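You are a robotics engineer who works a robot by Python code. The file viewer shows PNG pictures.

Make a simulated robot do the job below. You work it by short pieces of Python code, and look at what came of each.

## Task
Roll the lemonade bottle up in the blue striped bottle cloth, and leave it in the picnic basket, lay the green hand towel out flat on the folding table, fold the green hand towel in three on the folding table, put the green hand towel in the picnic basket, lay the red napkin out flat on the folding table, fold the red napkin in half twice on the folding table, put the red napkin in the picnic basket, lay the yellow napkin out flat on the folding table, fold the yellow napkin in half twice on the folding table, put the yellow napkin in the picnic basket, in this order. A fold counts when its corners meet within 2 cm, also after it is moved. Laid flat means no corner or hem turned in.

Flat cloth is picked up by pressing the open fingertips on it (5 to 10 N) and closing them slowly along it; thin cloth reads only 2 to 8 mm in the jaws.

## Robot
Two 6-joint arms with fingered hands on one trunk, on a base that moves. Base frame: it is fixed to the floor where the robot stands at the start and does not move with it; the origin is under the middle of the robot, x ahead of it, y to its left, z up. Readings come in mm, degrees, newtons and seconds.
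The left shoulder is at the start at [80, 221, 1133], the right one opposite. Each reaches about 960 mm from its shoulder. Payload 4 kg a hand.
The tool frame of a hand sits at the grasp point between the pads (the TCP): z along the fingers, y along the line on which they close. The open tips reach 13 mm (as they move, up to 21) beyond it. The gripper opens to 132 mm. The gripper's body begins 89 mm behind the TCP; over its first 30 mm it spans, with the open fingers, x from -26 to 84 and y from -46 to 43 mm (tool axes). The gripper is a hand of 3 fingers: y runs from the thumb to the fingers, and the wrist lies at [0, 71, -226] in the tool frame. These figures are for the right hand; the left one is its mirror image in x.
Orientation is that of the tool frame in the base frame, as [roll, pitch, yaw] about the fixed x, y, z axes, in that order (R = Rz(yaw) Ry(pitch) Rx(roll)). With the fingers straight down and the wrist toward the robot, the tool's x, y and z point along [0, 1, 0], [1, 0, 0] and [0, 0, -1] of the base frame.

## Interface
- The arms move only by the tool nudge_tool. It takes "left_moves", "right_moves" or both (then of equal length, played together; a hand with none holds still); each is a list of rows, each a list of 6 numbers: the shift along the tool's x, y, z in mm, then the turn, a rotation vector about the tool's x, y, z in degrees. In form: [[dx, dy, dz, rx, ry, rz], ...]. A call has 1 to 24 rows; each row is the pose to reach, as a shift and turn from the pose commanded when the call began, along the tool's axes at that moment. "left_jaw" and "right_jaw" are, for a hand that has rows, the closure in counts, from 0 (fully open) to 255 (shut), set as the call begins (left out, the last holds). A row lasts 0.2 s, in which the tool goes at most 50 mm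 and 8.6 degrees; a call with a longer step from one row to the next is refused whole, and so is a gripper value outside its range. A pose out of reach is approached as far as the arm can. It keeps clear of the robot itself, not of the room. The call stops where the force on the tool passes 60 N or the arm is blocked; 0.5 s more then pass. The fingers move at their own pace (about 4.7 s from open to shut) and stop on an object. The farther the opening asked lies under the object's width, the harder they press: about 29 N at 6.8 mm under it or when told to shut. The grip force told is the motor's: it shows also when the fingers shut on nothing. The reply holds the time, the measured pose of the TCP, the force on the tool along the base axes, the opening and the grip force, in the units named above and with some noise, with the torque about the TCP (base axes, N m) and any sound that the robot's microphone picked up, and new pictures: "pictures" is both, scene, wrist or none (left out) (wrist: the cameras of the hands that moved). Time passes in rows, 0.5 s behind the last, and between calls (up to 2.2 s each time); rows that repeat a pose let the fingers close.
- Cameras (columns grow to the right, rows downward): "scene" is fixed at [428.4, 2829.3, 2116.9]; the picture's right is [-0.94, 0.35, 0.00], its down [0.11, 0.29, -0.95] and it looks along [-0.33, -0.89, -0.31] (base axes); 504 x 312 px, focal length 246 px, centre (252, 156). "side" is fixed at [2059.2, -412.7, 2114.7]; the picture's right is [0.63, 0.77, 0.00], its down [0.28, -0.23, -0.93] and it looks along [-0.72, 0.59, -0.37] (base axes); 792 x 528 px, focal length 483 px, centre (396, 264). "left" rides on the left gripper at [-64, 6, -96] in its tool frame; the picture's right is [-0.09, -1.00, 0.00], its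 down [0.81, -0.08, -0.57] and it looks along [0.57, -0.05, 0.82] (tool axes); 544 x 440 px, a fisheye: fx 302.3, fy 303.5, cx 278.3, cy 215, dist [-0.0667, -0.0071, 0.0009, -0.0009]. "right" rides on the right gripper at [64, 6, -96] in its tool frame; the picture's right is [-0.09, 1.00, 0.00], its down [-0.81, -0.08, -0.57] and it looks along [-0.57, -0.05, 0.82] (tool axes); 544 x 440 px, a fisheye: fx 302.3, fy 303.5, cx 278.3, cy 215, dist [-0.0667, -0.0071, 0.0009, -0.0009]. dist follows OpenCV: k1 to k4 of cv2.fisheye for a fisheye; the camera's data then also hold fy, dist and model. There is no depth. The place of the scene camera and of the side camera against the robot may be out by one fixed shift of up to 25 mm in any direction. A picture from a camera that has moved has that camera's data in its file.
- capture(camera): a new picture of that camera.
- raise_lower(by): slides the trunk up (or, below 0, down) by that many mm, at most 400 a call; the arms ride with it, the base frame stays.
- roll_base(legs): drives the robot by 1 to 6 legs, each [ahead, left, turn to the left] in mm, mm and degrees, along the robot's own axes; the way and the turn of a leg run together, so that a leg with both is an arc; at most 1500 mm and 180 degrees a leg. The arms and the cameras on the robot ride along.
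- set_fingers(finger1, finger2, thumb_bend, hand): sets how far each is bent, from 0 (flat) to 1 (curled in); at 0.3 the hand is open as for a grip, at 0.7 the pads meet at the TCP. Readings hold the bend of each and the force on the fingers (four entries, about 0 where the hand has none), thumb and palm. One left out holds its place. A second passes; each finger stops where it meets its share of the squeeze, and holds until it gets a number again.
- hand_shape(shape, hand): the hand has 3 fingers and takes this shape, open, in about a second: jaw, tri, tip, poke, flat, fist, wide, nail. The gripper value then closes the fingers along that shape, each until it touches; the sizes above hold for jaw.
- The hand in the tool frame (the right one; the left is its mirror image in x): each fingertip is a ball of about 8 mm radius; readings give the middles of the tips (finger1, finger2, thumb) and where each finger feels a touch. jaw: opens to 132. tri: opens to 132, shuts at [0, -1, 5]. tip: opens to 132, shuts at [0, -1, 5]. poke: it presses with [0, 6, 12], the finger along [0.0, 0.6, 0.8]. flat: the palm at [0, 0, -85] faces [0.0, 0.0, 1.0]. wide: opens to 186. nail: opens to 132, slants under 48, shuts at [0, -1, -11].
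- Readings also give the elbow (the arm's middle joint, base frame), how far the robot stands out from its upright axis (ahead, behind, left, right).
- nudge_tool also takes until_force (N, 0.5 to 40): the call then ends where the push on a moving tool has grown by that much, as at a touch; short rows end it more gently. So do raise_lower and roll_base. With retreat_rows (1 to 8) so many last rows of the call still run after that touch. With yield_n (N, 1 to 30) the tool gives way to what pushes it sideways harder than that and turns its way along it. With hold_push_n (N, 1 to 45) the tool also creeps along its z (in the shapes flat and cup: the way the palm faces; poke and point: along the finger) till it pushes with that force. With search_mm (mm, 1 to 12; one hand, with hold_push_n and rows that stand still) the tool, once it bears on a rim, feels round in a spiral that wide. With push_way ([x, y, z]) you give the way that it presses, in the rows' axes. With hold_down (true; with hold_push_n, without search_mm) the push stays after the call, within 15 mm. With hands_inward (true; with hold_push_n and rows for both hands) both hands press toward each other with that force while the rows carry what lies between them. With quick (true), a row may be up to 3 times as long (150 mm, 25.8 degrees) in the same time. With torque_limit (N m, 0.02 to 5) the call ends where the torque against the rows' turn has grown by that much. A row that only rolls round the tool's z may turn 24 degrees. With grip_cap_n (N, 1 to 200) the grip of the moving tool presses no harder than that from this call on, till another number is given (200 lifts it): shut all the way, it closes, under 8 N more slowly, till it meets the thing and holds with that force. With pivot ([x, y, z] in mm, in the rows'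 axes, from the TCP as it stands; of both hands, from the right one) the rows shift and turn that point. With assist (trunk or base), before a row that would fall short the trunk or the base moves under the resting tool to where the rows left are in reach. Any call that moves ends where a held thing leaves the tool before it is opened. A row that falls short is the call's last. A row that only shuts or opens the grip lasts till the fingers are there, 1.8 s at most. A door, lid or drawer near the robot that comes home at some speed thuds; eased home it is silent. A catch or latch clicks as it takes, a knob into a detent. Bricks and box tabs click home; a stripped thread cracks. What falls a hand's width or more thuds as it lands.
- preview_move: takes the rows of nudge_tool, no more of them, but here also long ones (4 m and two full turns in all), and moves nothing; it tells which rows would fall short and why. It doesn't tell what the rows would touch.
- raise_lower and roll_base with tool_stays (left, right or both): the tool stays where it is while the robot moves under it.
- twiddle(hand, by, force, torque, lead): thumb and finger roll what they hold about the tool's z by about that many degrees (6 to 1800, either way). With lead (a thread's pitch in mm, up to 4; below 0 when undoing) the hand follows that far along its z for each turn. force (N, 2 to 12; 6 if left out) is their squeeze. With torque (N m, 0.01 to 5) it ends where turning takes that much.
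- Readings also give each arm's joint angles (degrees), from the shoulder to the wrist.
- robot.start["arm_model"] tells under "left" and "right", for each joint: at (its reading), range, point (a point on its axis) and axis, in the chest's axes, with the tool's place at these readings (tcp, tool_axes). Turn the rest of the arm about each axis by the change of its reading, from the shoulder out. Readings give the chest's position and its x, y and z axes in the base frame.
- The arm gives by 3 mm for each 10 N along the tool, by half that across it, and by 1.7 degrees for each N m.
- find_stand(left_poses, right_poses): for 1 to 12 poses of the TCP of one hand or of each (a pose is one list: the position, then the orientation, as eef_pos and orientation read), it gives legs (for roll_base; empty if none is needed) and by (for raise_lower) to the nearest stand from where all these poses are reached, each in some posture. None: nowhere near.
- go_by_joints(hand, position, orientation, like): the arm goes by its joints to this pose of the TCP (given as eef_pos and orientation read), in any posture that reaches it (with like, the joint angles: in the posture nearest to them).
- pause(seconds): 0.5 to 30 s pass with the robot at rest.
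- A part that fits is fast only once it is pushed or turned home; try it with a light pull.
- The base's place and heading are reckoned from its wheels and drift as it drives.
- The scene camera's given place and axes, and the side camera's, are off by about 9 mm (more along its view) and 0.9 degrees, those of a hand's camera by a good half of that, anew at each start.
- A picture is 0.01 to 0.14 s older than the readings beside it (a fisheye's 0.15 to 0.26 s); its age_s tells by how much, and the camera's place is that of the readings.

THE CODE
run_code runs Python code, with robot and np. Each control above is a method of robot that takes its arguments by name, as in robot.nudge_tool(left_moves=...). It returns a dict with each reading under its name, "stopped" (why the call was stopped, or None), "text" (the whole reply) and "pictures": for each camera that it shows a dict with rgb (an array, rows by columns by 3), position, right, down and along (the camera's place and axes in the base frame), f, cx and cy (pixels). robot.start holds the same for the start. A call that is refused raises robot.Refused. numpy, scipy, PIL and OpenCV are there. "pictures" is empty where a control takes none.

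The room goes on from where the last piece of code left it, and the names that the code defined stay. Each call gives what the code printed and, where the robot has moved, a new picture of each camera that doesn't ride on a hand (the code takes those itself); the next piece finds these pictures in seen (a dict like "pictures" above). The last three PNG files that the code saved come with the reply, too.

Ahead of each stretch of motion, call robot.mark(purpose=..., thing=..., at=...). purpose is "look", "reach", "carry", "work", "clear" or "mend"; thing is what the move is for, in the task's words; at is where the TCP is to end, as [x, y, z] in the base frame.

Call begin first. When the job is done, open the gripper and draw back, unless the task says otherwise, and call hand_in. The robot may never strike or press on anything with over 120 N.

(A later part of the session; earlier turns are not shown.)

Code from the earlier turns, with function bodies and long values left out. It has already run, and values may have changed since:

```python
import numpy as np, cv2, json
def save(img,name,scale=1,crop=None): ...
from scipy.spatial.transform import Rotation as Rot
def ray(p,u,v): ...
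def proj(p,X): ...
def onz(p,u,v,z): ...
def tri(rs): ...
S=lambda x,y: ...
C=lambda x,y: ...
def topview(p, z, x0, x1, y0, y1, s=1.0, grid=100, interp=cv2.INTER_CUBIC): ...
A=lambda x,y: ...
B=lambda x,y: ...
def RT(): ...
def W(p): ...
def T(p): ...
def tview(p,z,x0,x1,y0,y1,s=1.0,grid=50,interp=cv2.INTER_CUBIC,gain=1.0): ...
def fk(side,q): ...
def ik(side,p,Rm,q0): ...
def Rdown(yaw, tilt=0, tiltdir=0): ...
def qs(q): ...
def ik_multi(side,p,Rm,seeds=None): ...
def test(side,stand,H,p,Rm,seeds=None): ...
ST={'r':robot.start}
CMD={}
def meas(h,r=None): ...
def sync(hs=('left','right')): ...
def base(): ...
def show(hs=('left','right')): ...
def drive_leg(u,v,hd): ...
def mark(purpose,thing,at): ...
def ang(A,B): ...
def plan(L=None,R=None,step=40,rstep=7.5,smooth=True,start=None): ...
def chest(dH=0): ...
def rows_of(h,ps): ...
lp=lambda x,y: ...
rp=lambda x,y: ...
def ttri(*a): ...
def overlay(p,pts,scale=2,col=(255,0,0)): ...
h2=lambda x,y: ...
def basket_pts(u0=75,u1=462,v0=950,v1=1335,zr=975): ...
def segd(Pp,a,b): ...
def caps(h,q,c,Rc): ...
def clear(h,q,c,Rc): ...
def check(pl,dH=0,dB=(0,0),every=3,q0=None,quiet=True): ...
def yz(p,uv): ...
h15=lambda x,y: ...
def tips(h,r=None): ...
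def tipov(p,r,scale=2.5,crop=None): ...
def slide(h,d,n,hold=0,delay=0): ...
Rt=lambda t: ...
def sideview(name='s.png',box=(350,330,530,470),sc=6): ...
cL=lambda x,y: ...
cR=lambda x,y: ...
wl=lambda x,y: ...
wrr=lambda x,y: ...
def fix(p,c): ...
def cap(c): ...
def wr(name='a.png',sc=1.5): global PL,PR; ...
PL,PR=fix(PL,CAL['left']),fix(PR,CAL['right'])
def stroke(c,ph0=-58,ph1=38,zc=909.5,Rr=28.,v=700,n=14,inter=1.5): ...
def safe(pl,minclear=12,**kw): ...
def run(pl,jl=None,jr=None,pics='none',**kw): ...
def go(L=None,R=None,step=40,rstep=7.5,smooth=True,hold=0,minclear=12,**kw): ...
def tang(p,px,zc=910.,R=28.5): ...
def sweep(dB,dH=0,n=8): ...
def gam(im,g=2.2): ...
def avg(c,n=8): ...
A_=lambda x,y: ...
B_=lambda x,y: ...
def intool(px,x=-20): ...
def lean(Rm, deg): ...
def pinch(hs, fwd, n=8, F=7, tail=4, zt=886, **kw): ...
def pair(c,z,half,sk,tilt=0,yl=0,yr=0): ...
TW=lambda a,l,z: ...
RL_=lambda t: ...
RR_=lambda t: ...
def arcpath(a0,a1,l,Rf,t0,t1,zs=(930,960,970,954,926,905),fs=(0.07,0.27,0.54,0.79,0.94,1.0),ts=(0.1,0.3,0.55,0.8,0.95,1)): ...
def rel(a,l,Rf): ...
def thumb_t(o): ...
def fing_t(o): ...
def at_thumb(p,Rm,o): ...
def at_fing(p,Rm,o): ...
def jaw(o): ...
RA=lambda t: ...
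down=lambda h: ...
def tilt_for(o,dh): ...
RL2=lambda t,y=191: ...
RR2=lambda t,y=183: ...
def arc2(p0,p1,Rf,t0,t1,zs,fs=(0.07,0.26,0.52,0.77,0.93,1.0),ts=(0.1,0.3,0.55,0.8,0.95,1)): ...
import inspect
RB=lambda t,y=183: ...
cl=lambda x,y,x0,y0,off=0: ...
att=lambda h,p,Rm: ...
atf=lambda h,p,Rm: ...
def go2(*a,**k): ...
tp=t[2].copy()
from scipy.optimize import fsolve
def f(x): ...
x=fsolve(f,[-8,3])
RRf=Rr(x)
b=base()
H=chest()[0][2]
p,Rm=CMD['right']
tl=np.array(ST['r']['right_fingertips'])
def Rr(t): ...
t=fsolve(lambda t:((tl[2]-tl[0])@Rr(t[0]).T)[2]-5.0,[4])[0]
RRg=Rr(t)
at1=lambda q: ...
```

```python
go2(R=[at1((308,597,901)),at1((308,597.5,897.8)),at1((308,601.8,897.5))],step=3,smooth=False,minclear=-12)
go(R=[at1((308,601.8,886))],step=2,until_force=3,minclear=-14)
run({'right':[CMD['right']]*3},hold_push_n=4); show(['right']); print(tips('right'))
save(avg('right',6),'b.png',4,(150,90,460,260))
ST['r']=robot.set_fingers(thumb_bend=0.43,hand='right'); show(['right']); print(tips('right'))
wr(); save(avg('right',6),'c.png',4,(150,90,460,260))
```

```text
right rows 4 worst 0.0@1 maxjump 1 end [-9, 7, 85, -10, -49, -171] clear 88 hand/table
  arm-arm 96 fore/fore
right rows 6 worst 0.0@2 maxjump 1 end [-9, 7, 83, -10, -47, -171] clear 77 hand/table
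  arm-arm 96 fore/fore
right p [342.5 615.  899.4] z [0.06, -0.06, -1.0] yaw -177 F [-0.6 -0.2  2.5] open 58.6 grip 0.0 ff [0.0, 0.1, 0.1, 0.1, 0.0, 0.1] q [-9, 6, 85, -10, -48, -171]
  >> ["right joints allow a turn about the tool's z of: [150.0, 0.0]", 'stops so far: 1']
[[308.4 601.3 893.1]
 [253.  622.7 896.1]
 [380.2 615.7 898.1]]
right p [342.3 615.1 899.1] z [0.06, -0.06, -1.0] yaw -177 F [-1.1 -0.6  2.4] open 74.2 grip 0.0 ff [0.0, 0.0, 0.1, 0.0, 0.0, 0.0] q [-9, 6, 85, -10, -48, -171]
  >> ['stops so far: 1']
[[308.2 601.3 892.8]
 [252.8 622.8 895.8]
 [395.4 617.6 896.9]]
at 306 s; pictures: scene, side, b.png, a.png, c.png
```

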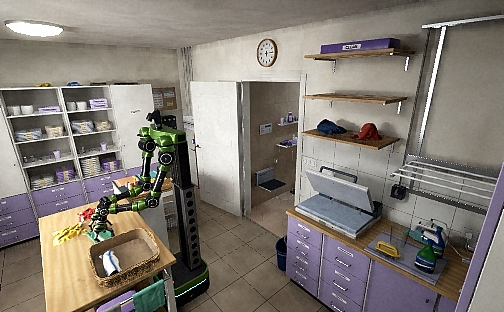

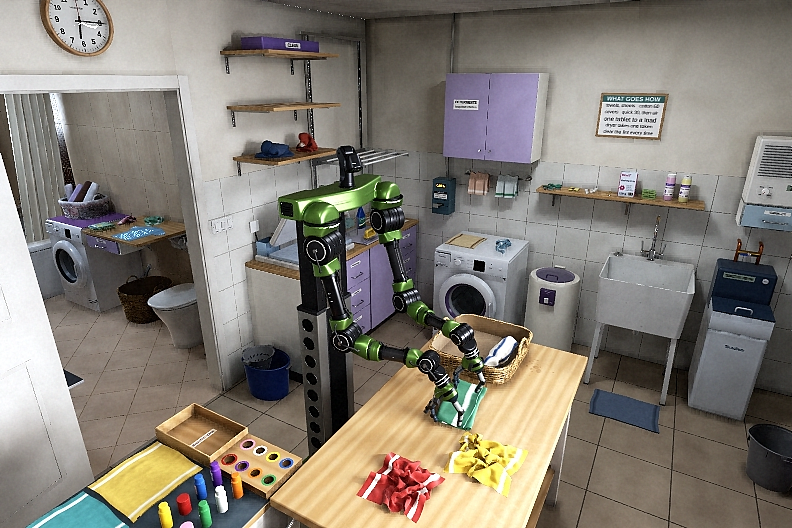

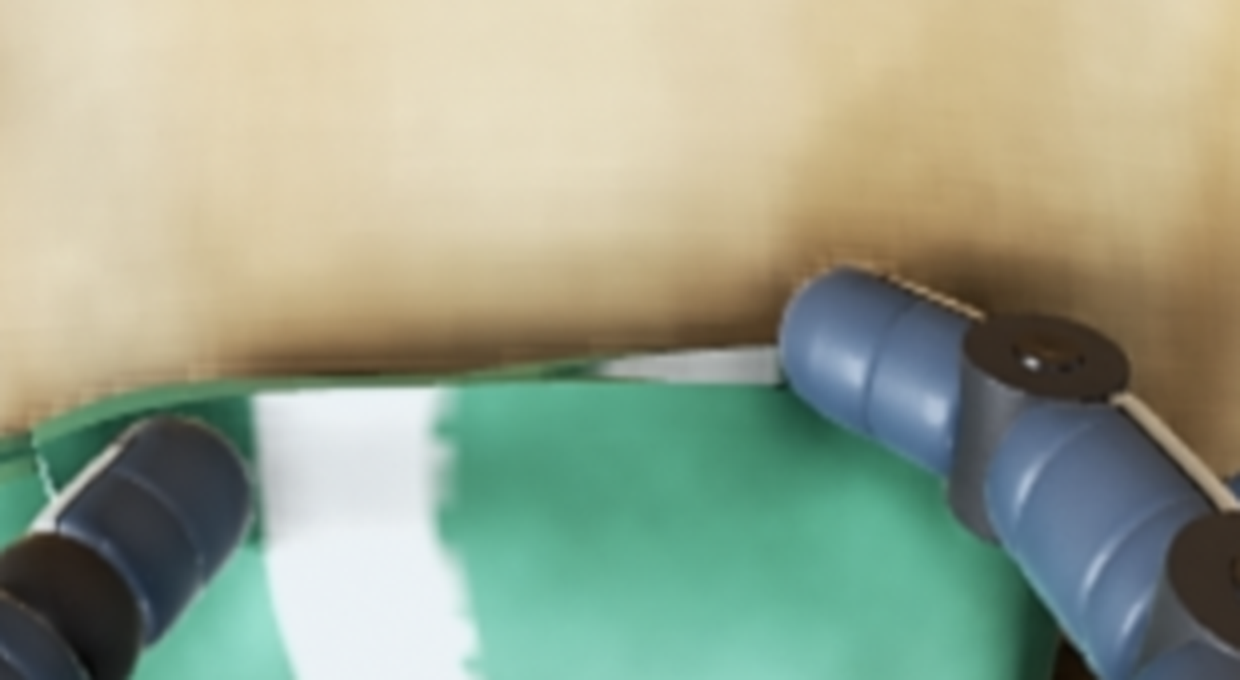

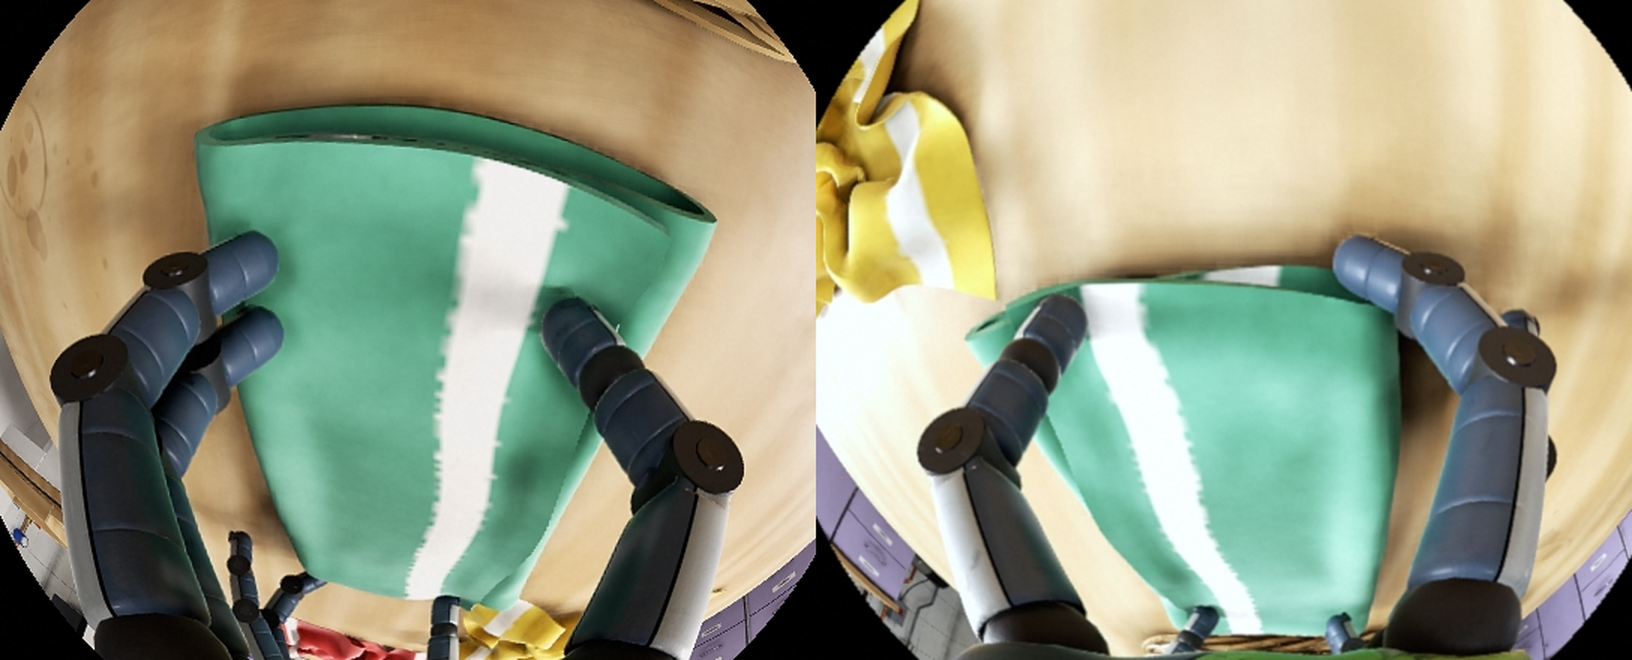

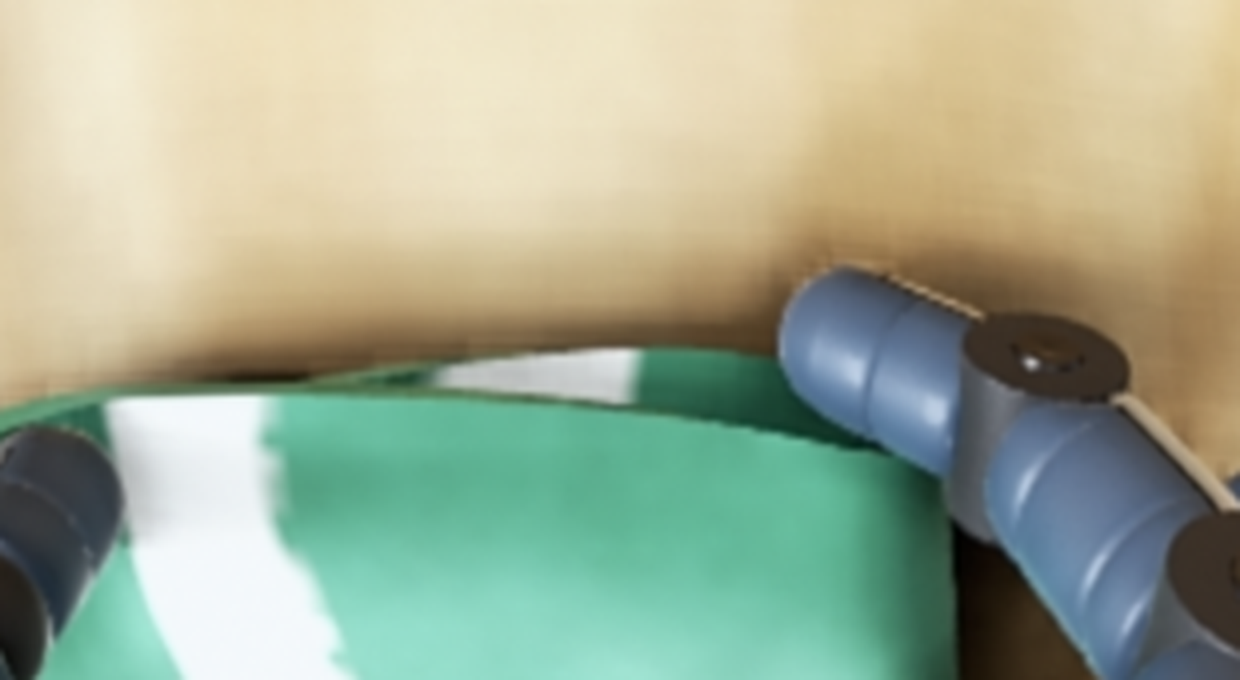

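```python
sync(['right']); tl=np.array(ST['r']['right_fingertips']); tp=tips('right')[2].copy()
def pose_for(th,f1):
    def g(x):
        Rq=Rot.from_euler('x',-3.5,degrees=True).as_matrix()@RB(x[0],x[1]); w=(tl[0]-tl[2])@Rq.T+th
        return [w[1]-f1[0],w[2]-f1[1]]
    x=fsolve(g,[3,180]); Rq=Rot.from_euler('x',-3.5,degrees=True).as_matrix()@RB(x[0],x[1]); return (th-Rq@tl[2],Rq)
th=np.array([tp[0]+2,tp[1],898.5])
mark('mend','green hand towel',[345,618,899])
go2(R=[pose_for(th,(601,898.5)),pose_for(th,(607.8,898.5)),pose_for(th,(607.8,893))],step=3,rstep=2.5,smooth=False,minclear=-14)
show(['right']); print(tips('right'))
save(avg('right',6),'b.png',4,(150,90,460,260))
go2(R=[pose_for(th-[0,0,0.5],(607.8,890.3))],step=1.5,rstep=1,hold=2,minclear=-14)
show(['right']); print(tips('right'))
save(avg('right',6),'c.png',4,(150,90,460,260))
```

```text
right rows 5 worst 0.4@0 maxjump 4 end [-10, 7, 84, -15, -48, -164] clear 84 hand/table
  arm-arm 85 fore/fore
right p [344.4 618.6 898.9] z [0.07, -0.06, -1.0] yaw 179 F [-0.7  0.1  1.7] open 74.9 grip 0.0 ff [0.1, 0.1, 0.0, 0.1, 0.0, 0.0] q [-10, 7, 84, -15, -48, -164]
  >> ["right joints allow a turn about the tool's z of: [150.0, 0.0]", 'stops so far: 1']
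[[309.4 607.5 892. ]
 [255.8 633.1 894.3]
 [397.5 617.  897.6]]
right rows 4 worst 0.0@0 maxjump 1 end [-10, 6, 84, -16, -47, -163] clear 82 hand/table
  arm-arm 88 fore/fore
right p [343.8 618.4 897.6] z [0.09, -0.07, -0.99] yaw 179 F [-0.4  0.1  3.7] open 75.1 grip 0.5 ff [1.6, 0.1, 0.0, 0.1, 0.0, 0.1] q [-10, 6, 84, -16, -47, -163]
  >> ["right joints allow a turn about the tool's z of: [160.0, 0.0]", 'stops so far: 1']
[[309.  607.2 890.1]
 [255.4 632.7 891.2]
 [397.5 617.3 898.2]]
at 310 s; pictures: scene, side, b.png, c.png
```

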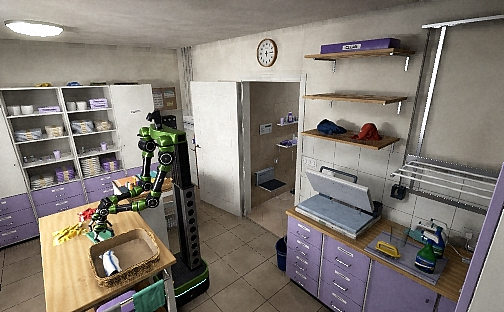

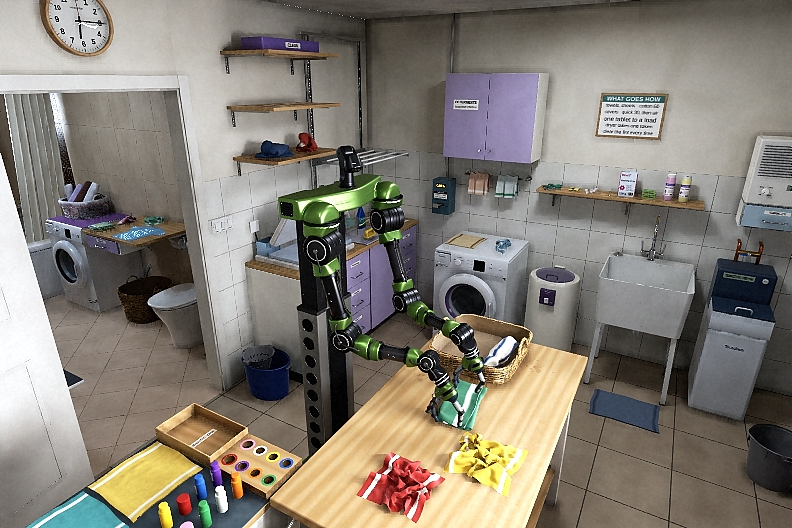

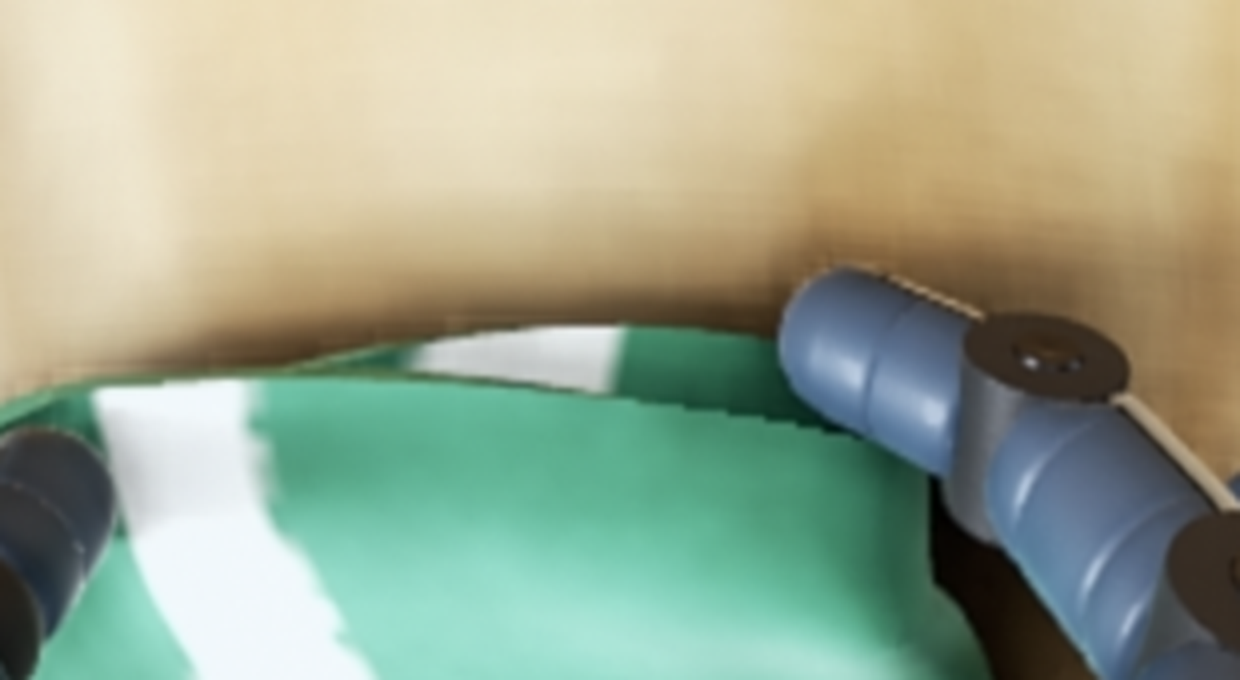

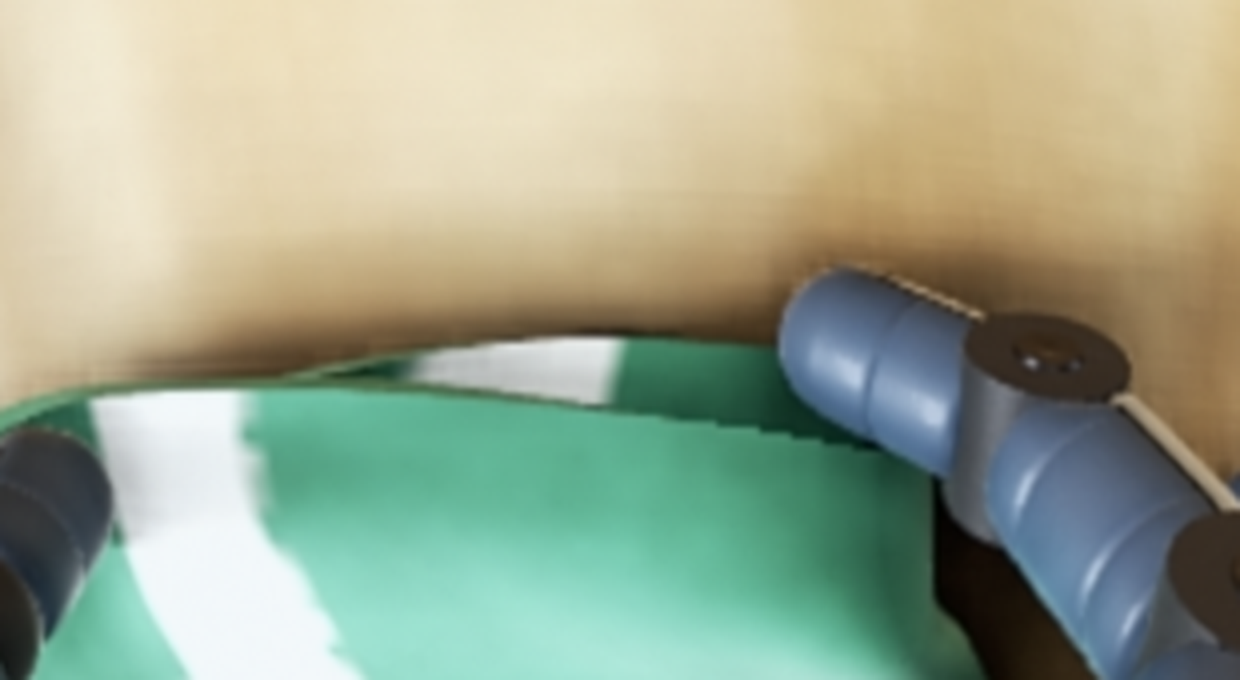

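```python
sync()
mark('clear','green hand towel',[350,600,935])
pL,RLb=CMD['left']; pR,RRb=CMD['right']
def go3(L=None,R=None,**k):
    try: return go(L,R,**k)
    except RuntimeError as e:
        if 'left the tool' in str(ST['r']['stopped']):
            k.pop('jl',None);k.pop('jr',None)
            if isinstance(k.get('step'),list): k['step']=k['step'][-1]
            return go(L and L[-1:],R and R[-1:],**k)
        raise
go3([(pL+[0,0,12],RLb),(pL+[5,-15,40],RLb)],[(pR+[0,-2,12],RRb),(pR+[15,-14,42],RB(0,176))],step=[6,14],minclear=-14); show()
wr()
im=np.hstack([tview(PL,893,230,470,570,910,2.3),tview(PR,893,230,470,570,910,2.3)]); save(im,'c.png')
b=base(); H=chest()[0][2]
print(robot.start['arm_model']['right'] if 0 else [ (j['range']) for j in robot.start['arm_model']['right']['joints']] if isinstance(robot.start['arm_model']['right'],dict) and 'joints' in robot.start['arm_model']['right'] else robot.start['arm_model']['right'])
for side in('left','right'):
    for HH in(H,1585):
        for yw in(0,10,-10):
            print(side,round(HH),yw,test(side,b[:2],HH,(390,640,902),Rdown(yw)))
```

```text
left rows 5 worst 0.0@1 maxjump 2 end [-21, 18, 80, -14, -71, -152] clear 35 cam/basket
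right rows 5 worst 0.0@2 maxjump 3 end [-6, 11, 86, -8, -58, -167] clear 86 hand/table
  arm-arm 89 fore/fore
STOPPED stopped in row 5 (right hand): the held thing left the tool; the commanded pose is now the measured one
left p [331.  829.1 943.5] z [-0.17, -0.02, -0.99] yaw -174 F [-1.1  0.3 -0.1] open 69.8 grip 0.0 ff [0.1, 0.0, 0.0, 0.0, 0.1, 0.1] q [-21, 17, 80, -14, -70, -152]
right p [355.2 607.  931.9] z [0.02, -0.01, -1.0] yaw 176 F [-0.4 -0.  -0.9] open 75.6 grip 0.2 ff [0.0, 0.0, 0.1, 0.0, 0.1, 0.0] q [-7, 9, 87, -9, -56, -166]
  >> ["left joints allow a turn about the tool's z of: [10.0, -100.0]", "right joints allow a turn about the tool's z of: [120.0, 0.0]", 'stops so far: 1', 'stopped in row 5 (right hand): the held thing left the tool; the commanded pose is now the measured one']
left rows 1 worst 0.0@0 maxjump 1 end [-21, 18, 80, -14, -71, -152] clear 72 cam/basket
right rows 1 worst 0.0@0 maxjump 2 end [-6, 11, 87, -8, -58, -167] clear 125 hand/table
  arm-arm 94 fore/fore
left p [331.8 825.8 949.3] z [-0.17, -0.02, -0.99] yaw -174 F [-0.8  0.2 -0.2] open 69.8 grip 0.1 ff [0.1, 0.0, 0.1, 0.0, 0.1, 0.0] q [-21, 18, 80, -14, -71, -152]
right p [358.7 604.7 939.8] z [0.01, 0.0, -1.0] yaw 176 F [-0.6 -0.2 -0.7] open 75.6 grip 0.1 ff [0.1, 0.1, 0.0, 0.1, 0.0, 0.0] q [-6, 10, 88, -8, -58, -168]
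  >> ["left joints allow a turn about the tool's z of: [10.0, -100.0]", "right joints allow a turn about the tool's z of: [120.0, 0.0]", 'stops so far: 1']
{'at': [2.91, 13.15, 0.0, 30.56, -1.87, -83.54, -2.03], 'range': [[-107.0, 107.0], [-66.0, 124.0], [0.0, 0.0], [2.0, 147.0], [-164.0, 164.0], [-115.0, 115.0], [-172.0, 172.0]], 'point': [[77.6, -220.1, 104.0], [77.8, -220.2, 0.4], [103.5, -221.5, -109.1], [200.6, -226.6, -355.9], [248.9, -229.1, -461.1], [409.7, -237.3, -628.9], [365.0, -237.4, -682.7]], 'axis': [[0.002, -0.0006, -1.0], [-0.0507, -0.9987, 0.0005], [0.0, 0.0, 0.0], [-0.0507, -0.9987, 0.0005], [0.6915, -0.0355, -0.7215], [-0.0271, -0.9994, 0.0231], [-0.6395, -0.0004, -0.7688]], 'slides': [False, False, False, False, False, False, False], 'tcp': [340.0, -237.5, -854.8], 'tool_axes': [[0.0, 1.0, -0.0005], [1.0, 0.0, 0.0042], [0.0042, -0.0005, -1.0]]}
left 1520 0 [-30, 55, 12, 19, -94, 26] e=79 elbow=[ 121.  834. 1335.]
left 1520 10 [-29, 54, 12, 24, -91, 34] e=75 elbow=[ 122.  838. 1334.]
left 1520 -10 [-31, 55, 12, 13, -96, 19] e=83 elbow=[ 119.  830. 1336.]
left 1585 0 [-30, 50, 12, 19, -87, 25] e=107 elbow=[ 107.  841. 1376.]
left 1585 10 [-29, 50, 12, 24, -84, 32] e=103 elbow=[ 109.  845. 1375.]
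left 1585 -10 [-31, 51, 12, 13, -89, 17] e=111 elbow=[ 106.  837. 1377.]
right 1520 0 [-8, 52, 12, 5, -102, 7] e=17 elbow=[ 153.  599. 1320.]
right 1520 10 [-9, 52, 12, -1, -102, -1] e=17 elbow=[ 152.  605. 1320.]
right 1520 -10 [-7, 52, 12, 11, -101, 15] e=15 elbow=[ 153.  593. 1319.]
right 1585 0 [-8, 48, 12, 5, -94, 6] e=47 elbow=[ 136.  597. 1361.]
right 1585 10 [-9, 48, 12, -1, -95, -1] e=47 elbow=[ 135.  603. 1361.]
right 1585 -10 [-7, 47, 12, 11, -93, 14] e=45 elbow=[ 136.  591. 1360.]
at 313 s; pictures: scene, side, a.png, c.png
```

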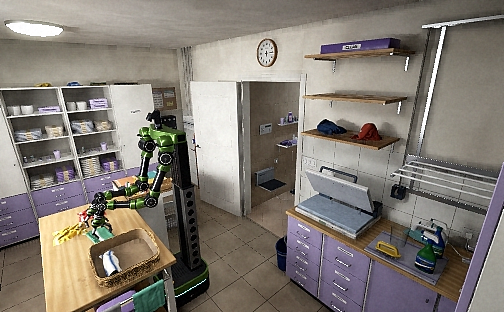

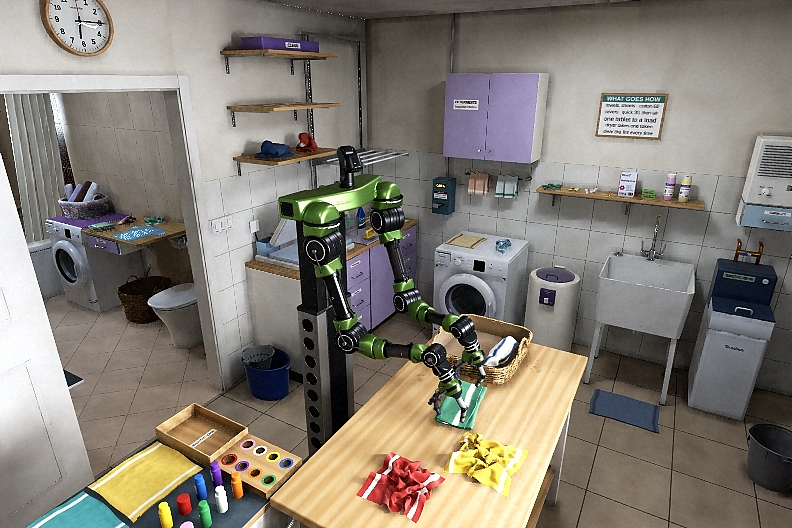

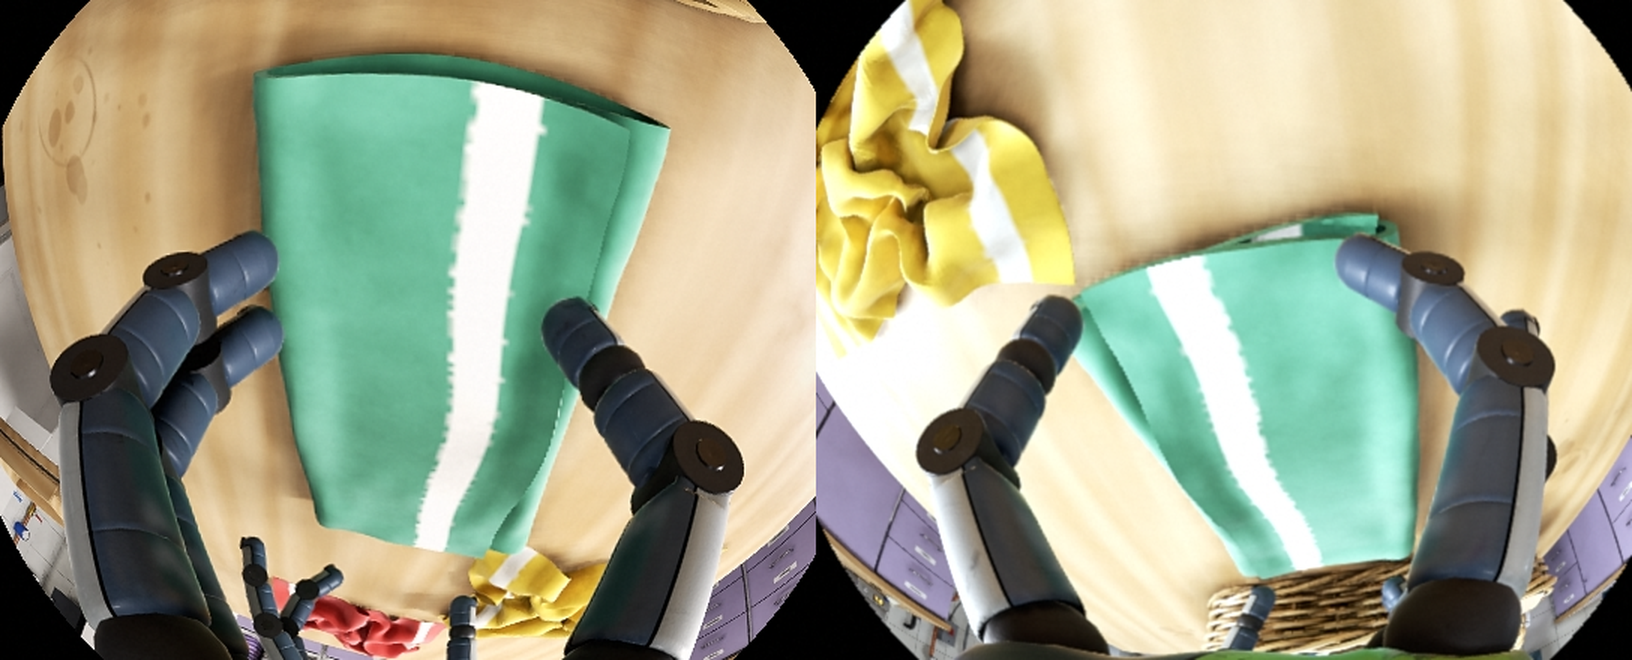

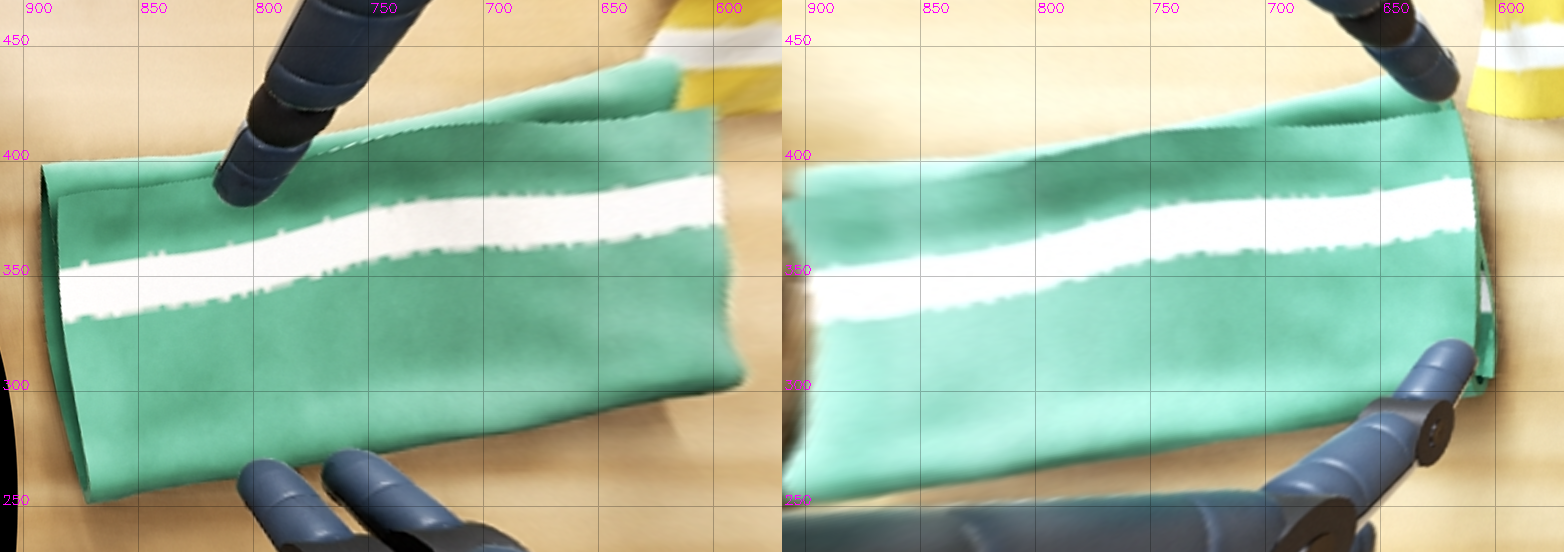

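```python
RLa=Rdown(96,22,276); oL=120
RRh=RB(0,183)
thR=np.array([0,-50,4.0])
Lp=[at_thumb((415,720,945),Rdown(140,8,290),oL),at_thumb((429,650,922),RLa,oL),at_thumb((429,642,906),RLa,oL)]
Rp=[(np.array((398,630,925.))-RRh@thR,RRh),(np.array((403,637,915.))-RRh@thR,RRh),(np.array((403,637,912.))-RRh@thR,RRh)]
pl=plan(Lp,Rp,[25,20,8],7.5); check(pl)
n=len(pl['left']); print(n)
r=robot.preview_move(left_moves=rows_of('left',pl['left'][-24:]),right_moves=rows_of('right',pl['right'][-24:])); print(r['text'])
```

```text
left rows 15 worst 167.1@8 maxjump 92 end [-15, 46, 12, -106, 58, -113] clear 70 hand/table
right rows 15 worst 3.2@6 maxjump 1 end [-9, 10, 83, -5, -54, -172] clear 101 hand/table
  arm-arm -29 hand/hand
15
left hand would fall short: row 4, 5, 6, 7, 8, 9, 10, 11, 12, 13, 14, 15 (row 4: joint 6 at its end (1 is at the shoulder); short by 9.0 mm and 7.0 degrees; the last pose is in reach with the trunk moved by -150.0 mm; with assist the robot looks for a place from which the rows are in reach)
left fingertips at the last pose, as now bent (base frame): [[1055.0, 858.0, 864.0], [1033.0, 847.0, 864.0], [1080.0, 781.0, 897.0]]
right fingertips at the last pose, as now bent (base frame): [[994.0, 701.0, 911.0], [936.0, 702.0, 920.0], [1072.0, 748.0, 912.0]]
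at 313 s; pictures: scene, side
```

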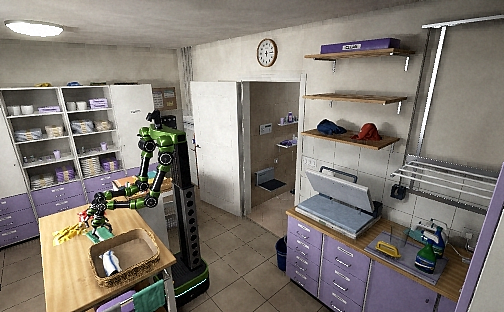

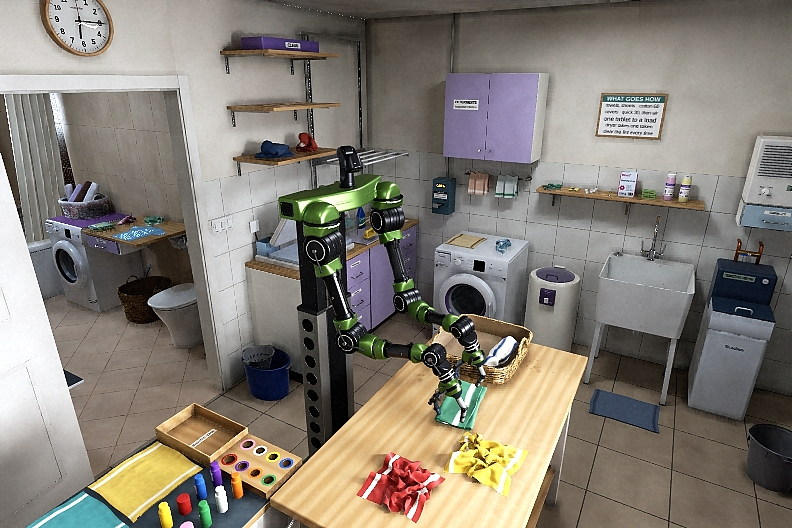

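```python
oL=24
b=base(); H=chest()[0][2]
fl=np.array([12,oL/2+7.5,5.2])
RRh=RB(0,182)
for yw,tl_,pt in((98,25,0),(98,35,0),(110,30,0),(98,30,-8),(120,30,-5)):
    RLa=Rot.from_euler('y',-pt,degrees=True).as_matrix()@Rdown(yw,tl_,yw+180)
    P=np.array((429,642,898.))-RLa@fl
    print(yw,tl_,pt,np.round(P),np.round(P+RLa@(fl*[-1,1,1])),test('left',b[:2],H,P,RLa),test('left',b[:2],H-60,P,RLa))
```

```text
98 25 0 [443. 628. 911.] [453. 645. 898.] [-21, 49, 12, -101, 52, -110] e=33 elbow=[ 124.  890. 1302.] [-20, 53, 12, -104, 55, -104] e=4 elbow=[ 139.  888. 1265.]
98 35 0 [443. 631. 913.] [453. 645. 898.] [-18, 47, 12, -90, 57, -119] e=37 elbow=[ 120.  905. 1290.] [-18, 51, 12, -93, 60, -113] e=7 elbow=[ 136.  904. 1252.]
110 30 0 [445. 633. 912.] [452. 650. 898.] [-21, 47, 12, -88, 45, -115] e=14 elbow=[ 116.  894. 1290.] [-20, 38, 38, -105, 48, -90] e=0 elbow=[  82.  908. 1188.]
98 30 -8 [445. 630. 910.] [453. 645. 895.] [-19, 49, 12, -98, 55, -106] e=50 elbow=[ 126.  899. 1301.] [-18, 53, 12, -101, 59, -100] e=21 elbow=[ 141.  897. 1263.]
120 30 -5 [448. 636. 911.] [450. 654. 896.] [-22, 47, 12, -86, 36, -108] e=7 elbow=[ 114.  888. 1291.] [-21, 36, 44, -112, 40, -75] e=0 elbow=[  69.  907. 1177.]
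at 313 s; pictures: none, as the robot has not moved
```

```python
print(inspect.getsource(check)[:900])
RLa=Rdown(112,28,292)
atl=lambda q,Rm=None:(np.array(q,float)-(RLa if Rm is None else Rm)@fl,RLa if Rm is None else Rm)
Lp=[((390,760,950),Rdown(150,12,260)),atl((429,662,925)),atl((429,642,908))]
Rp=[(np.array((398,622,928.))-RRh@thR,RRh),(np.array((403,637,915.))-RRh@thR,RRh),(np.array((403,637,912.))-RRh@thR,RRh)]
pl=plan(Lp,Rp,[25,20,8],7.5)
for dH in(-70,-100): check(pl,dH=dH)
```

```text
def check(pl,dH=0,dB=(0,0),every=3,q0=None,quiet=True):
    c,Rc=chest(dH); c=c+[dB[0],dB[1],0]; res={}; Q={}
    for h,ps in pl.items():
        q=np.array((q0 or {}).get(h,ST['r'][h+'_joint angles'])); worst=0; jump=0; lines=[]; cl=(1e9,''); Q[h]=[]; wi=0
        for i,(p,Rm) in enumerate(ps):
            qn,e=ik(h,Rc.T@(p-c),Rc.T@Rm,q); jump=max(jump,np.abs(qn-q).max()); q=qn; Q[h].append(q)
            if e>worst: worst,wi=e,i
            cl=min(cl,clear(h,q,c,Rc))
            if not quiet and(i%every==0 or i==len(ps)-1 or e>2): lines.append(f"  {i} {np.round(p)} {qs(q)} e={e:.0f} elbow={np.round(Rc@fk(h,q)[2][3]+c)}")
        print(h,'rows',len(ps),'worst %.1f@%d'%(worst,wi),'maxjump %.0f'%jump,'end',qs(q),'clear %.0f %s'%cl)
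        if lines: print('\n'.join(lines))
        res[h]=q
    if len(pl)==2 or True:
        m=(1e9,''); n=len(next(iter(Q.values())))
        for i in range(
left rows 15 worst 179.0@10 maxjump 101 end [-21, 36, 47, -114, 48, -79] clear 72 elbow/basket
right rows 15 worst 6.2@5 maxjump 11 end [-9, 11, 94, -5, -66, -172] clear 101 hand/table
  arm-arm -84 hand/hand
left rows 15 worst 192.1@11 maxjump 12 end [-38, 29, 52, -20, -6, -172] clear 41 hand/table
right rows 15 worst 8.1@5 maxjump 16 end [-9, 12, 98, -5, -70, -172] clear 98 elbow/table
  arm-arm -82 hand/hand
at 313 s; pictures: none, as the robot has not moved
```

```python
RRh=RB(0,180)
Rp=[(np.array((398,625,928.))-RRh@thR,RRh),(np.array((403,637,915.))-RRh@thR,RRh),(np.array((403,637,912.))-RRh@thR,RRh)]
for yw,tl_ in((98,12),(90,12),(80,14),(70,16),(90,22)):
    RLa=Rdown(yw,tl_,yw+180)
    Lp=[((400,770,950),Rdown(135,0,260)),atl((431,668,925)),atl((429,642,908))]
    pl=plan(Lp,Rp,[25,20,8],7.5)
    print(yw,tl_); check(pl,dH=-80)
```

```text
98 12
left rows 18 worst 207.4@10 maxjump 93 end [-24, 63, 2, -120, 51, -93] clear 47 hand/table
right rows 18 worst 0.0@4 maxjump 13 end [-10, 11, 95, -7, -67, -169] clear 101 hand/table
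  arm-arm -105 fore/hand
90 12
left rows 18 worst 215.3@11 maxjump 88 end [-24, 58, 12, -123, 59, -93] clear 31 hand/table
right rows 18 worst 0.0@4 maxjump 13 end [-10, 11, 95, -7, -67, -169] clear 101 hand/table
  arm-arm -98 fore/hand
80 14
left rows 19 worst 215.6@10 maxjump 95 end [-23, 59, 12, -122, 67, -100] clear 41 hand/table
right rows 19 worst 0.0@4 maxjump 13 end [-10, 11, 95, -7, -67, -169] clear 101 hand/table
  arm-arm -98 fore/hand
70 16
left rows 20 worst 249.1@10 maxjump 107 end [-22, 59, 12, -122, 74, -107] clear 64 elbow/basket
right rows 20 worst 0.0@4 maxjump 13 end [-10, 11, 95, -7, -67, -169] clear 101 hand/table
  arm-arm -77 hand/hand
90 22
left rows 18 worst 228.0@10 maxjump 100 end [-21, 57, 12, -111, 62, -101] clear 64 elbow/basket
right rows 18 worst 0.0@4 maxjump 13 end [-10, 11, 95, -7, -67, -169] clear 101 hand/table
  arm-arm -79 hand/hand
at 313 s; pictures: none, as the robot has not moved
```

```python
oL=14; thL=thumb_t(oL)
atl=lambda q:(np.array(q,float)-RLa@thL,RLa)
Rp=[(np.array((385,625,928.))-RRh@thR,RRh),(np.array((390,635,915.))-RRh@thR,RRh),(np.array((390,635,912.))-RRh@thR,RRh)]
for yw,tl_,pt in((270,35,8),(270,45,8),(280,40,5),(260,40,8),(250,40,5)):
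    RLa=Rot.from_euler('y',pt,degrees=True).as_matrix()@Rdown(yw,tl_,yw)
    Lp=[((400,770,950),Rdown(230,15,250)),atl((431,668,925)),atl((429,642,908))]
    pl=plan(Lp,Rp,[25,20,8],7.5)
    print(yw,tl_,pt,np.round(RLa[:,2],2)); check(pl,dH=0); check(pl,dH=-80)
```

```text
270 35 8 [-0.1 -0.6 -0.8]
left rows 17 worst 54.7@16 maxjump 20 end [-26, 55, 12, -2, -71, -62] clear 73 cam/basket
right rows 17 worst 0.0@5 maxjump 1 end [-10, 8, 86, -8, -55, -167] clear 101 hand/table
  arm-arm 3 cam/hand
left rows 17 worst 25.2@16 maxjump 17 end [-26, 61, 12, -1, -80, -64] clear 64 elbow/basket
right rows 17 worst 0.0@4 maxjump 13 end [-10, 9, 98, -7, -68, -169] clear 101 hand/table
  arm-arm -4 cam/hand
270 45 8 [-0.1 -0.7 -0.7]
left rows 17 worst 47.7@16 maxjump 18 end [-23, 53, 12, 7, -67, -68] clear 74 cam/basket
right rows 17 worst 0.0@9 maxjump 1 end [-10, 8, 86, -8, -55, -167] clear 101 hand/table
  arm-arm 14 cam/hand
left rows 17 worst 16.6@16 maxjump 18 end [-23, 59, 12, 8, -75, -69] clear 64 elbow/basket
right rows 17 worst 0.0@3 maxjump 13 end [-10, 9, 98, -7, -68, -169] clear 101 hand/table
  arm-arm 11 cam/hand
280 40 5 [ 0.  -0.6 -0.8]
left rows 18 worst 33.5@17 maxjump 13 end [-25, 54, 12, 2, -67, -54] clear 74 cam/basket
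right rows 18 worst 0.0@5 maxjump 1 end [-10, 8, 86, -8, -55, -167] clear 101 hand/table
  arm-arm -8 cam/hand
left rows 18 worst 2.3@17 maxjump 13 end [-25, 60, 12, 2, -76, -56] clear 64 elbow/basket
right rows 18 worst 0.0@4 maxjump 13 end [-10, 9, 98, -7, -68, -169] clear 101 hand/table
  arm-arm -11 cam/hand
260 40 8 [-0.2 -0.6 -0.7]
left rows 16 worst 60.4@15 maxjump 19 end [-24, 54, 12, 2, -68, -74] clear 73 cam/basket
right rows 16 worst 0.0@0 maxjump 1 end [-10, 8, 86, -8, -55, -167] clear 101 hand/table
  arm-arm 14 hand/hand
left rows 16 worst 30.7@15 maxjump 18 end [-24, 60, 12, 3, -77, -76] clear 64 elbow/basket
right rows 16 worst 0.0@3 maxjump 13 end [-10, 9, 98, -7, -68, -169] clear 101 hand/table
  arm-arm 17 cam/hand
250 40 5 [-0.3 -0.6 -0.7]
left rows 16 worst 62.0@15 maxjump 21 end [-24, 55, 12, 1, -65, -84] clear 73 cam/basket
right rows 16 worst 0.0@5 maxjump 1 end [-10, 8, 86, -8, -55, -167] clear 101 hand/table
  arm-arm 15 hand/hand
left rows 16 worst 32.6@15 maxjump 18 end [-24, 60, 12, 1, -74, -85] clear 64 elbow/basket
right rows 16 worst 0.0@3 maxjump 13 end [-10, 9, 98, -7, -68, -169] clear 101 hand/table
  arm-arm 25 hand/hand
at 313 s; pictures: none, as the robot has not moved
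```

```python
o=60; RL1=RB(10,189); RR1=RB(10,181)
mark('mend','green hand towel',[295,828,908])
go([at_fing((295,829,925),RL1,o),at_fing((299,830,912),RL1,o)],[at_fing((326,642,927),RR1,o),at_fing((330,652,912),RR1,o)],step=[9,7],rstep=4,jl=jaw(o),jr=jaw(o),minclear=0)
go([at_fing((299,830,899.3),RL1,o)],[at_fing((330,652,899.3),RR1,o)],step=4,minclear=-12); show(); print(tips('left'),tips('right'))
go([at_fing((258,828,899.3),RB(10,183),o)],[at_fing((262,647,899.3),RB(10,176),o)],step=14,minclear=-12); show()
go3([at_fing((258,828,912),RB(10,183),o),((315,815,945),RB(0,192))],[at_fing((262,647,912),RB(10,176),o),((285,630,935),RB(0,180))],step=[6,14],minclear=-12); show()
wr()
im=np.hstack([tview(PL,893,190,420,570,910,2.3),tview(PR,893,190,420,570,910,2.3)]); save(im,'c.png')
```

```text
left rows 8 worst 0.0@1 maxjump 4 end [-25, 7, 86, -32, -53, -136] clear 47 cam/basket
right rows 8 worst 0.0@5 maxjump 2 end [-12, 7, 86, -13, -45, -163] clear 107 hand/table
  arm-arm 51 fore/fore
left rows 4 worst 0.0@1 maxjump 1 end [-25, 8, 83, -33, -51, -135] clear 38 cam/basket
right rows 4 worst 0.0@3 maxjump 1 end [-12, 7, 84, -13, -42, -162] clear 94 hand/table
  arm-arm 51 fore/fore
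left p [334.  835.8 911.9] z [0.17, 0.03, -0.98] yaw -171 F [0.7 0.1 0.8] open 59.2 grip 0.0 ff [0.0, 0.0, 0.0, 0.1, 0.0, 0.0] q [-25, 7, 84, -33, -51, -135]
right p [365.8 653.5 912.7] z [0.17, 0.01, -0.99] yaw -179 F [-0.1 -1.1  0.5] open 60.0 grip 0.0 ff [0.0, 0.0, 0.0, 0.0, 0.0, 0.0] q [-12, 7, 84, -13, -43, -163]
  >> ["left joints allow a turn about the tool's z of: [20.0, -140.0]", "right joints allow a turn about the tool's z of: [340.0, 0.0]", 'stops so far: 1']
[[297.3 842.3 900.8]
 [301.  819.  900.3]
 [372.1 842.  914.9]] [[330.2 640.3 901.3]
 [329.3 664.9 901.6]
 [404.8 654.  915.1]]
left rows 5 worst 0.0@0 maxjump 2 end [-27, 1, 91, -29, -50, -140] clear 38 cam/basket
right rows 5 worst 0.0@2 maxjump 2 end [-15, -3, 95, -21, -46, -153] clear 94 hand/table
  arm-arm 51 fore/fore
left p [293.6 830.  911.2] z [0.17, 0.01, -0.99] yaw -177 F [0.2 0.  1.5] open 60.2 grip 0.0 ff [0.0, 0.0, 0.0, 0.0, 0.1, 0.0] q [-27, 1, 91, -29, -50, -140]
right p [298.2 645.3 911.7] z [0.17, -0.01, -0.99] yaw 176 F [ 0.8 -1.   0.5] open 60.4 grip 0.1 ff [0.0, 0.1, 0.0, 0.1, 0.0, 0.0] q [-15, -3, 96, -20, -46, -153]
  >> ["left joints allow a turn about the tool's z of: [20.0, -120.0]", "right joints allow a turn about the tool's z of: [120.0, -10.0]", 'stops so far: 1']
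left rows 5 worst 0.0@0 maxjump 6 end [-26, 11, 87, -25, -67, -139] clear 43 cam/basket
right rows 5 worst 0.0@2 maxjump 5 end [-11, 0, 99, -8, -60, -167] clear 100 hand/table
  arm-arm 51 fore/fore
left p [314.5 815.5 946. ] z [0.0, 0.0, -1.0] yaw -168 F [-0.3  0.4  0.2] open 59.6 grip 0.1 ff [0.1, 0.0, 0.0, 0.0, 0.1, 0.1] q [-26, 11, 88, -25, -67, -139]
right p [285.1 630.5 936.6] z [0.01, 0.0, -1.0] yaw -180 F [-0.2 -0.7 -0.3] open 60.1 grip 0.0 ff [0.0, 0.0, 0.0, 0.0, 0.0, 0.0] q [-11, 0, 100, -8, -60, -167]
  >> ["left joints allow a turn about the tool's z of: [20.0, -90.0]", "right joints allow a turn about the tool's z of: [100.0, 0.0]", 'stops so far: 1']
at 319 s; pictures: scene, side, a.png, c.png
```

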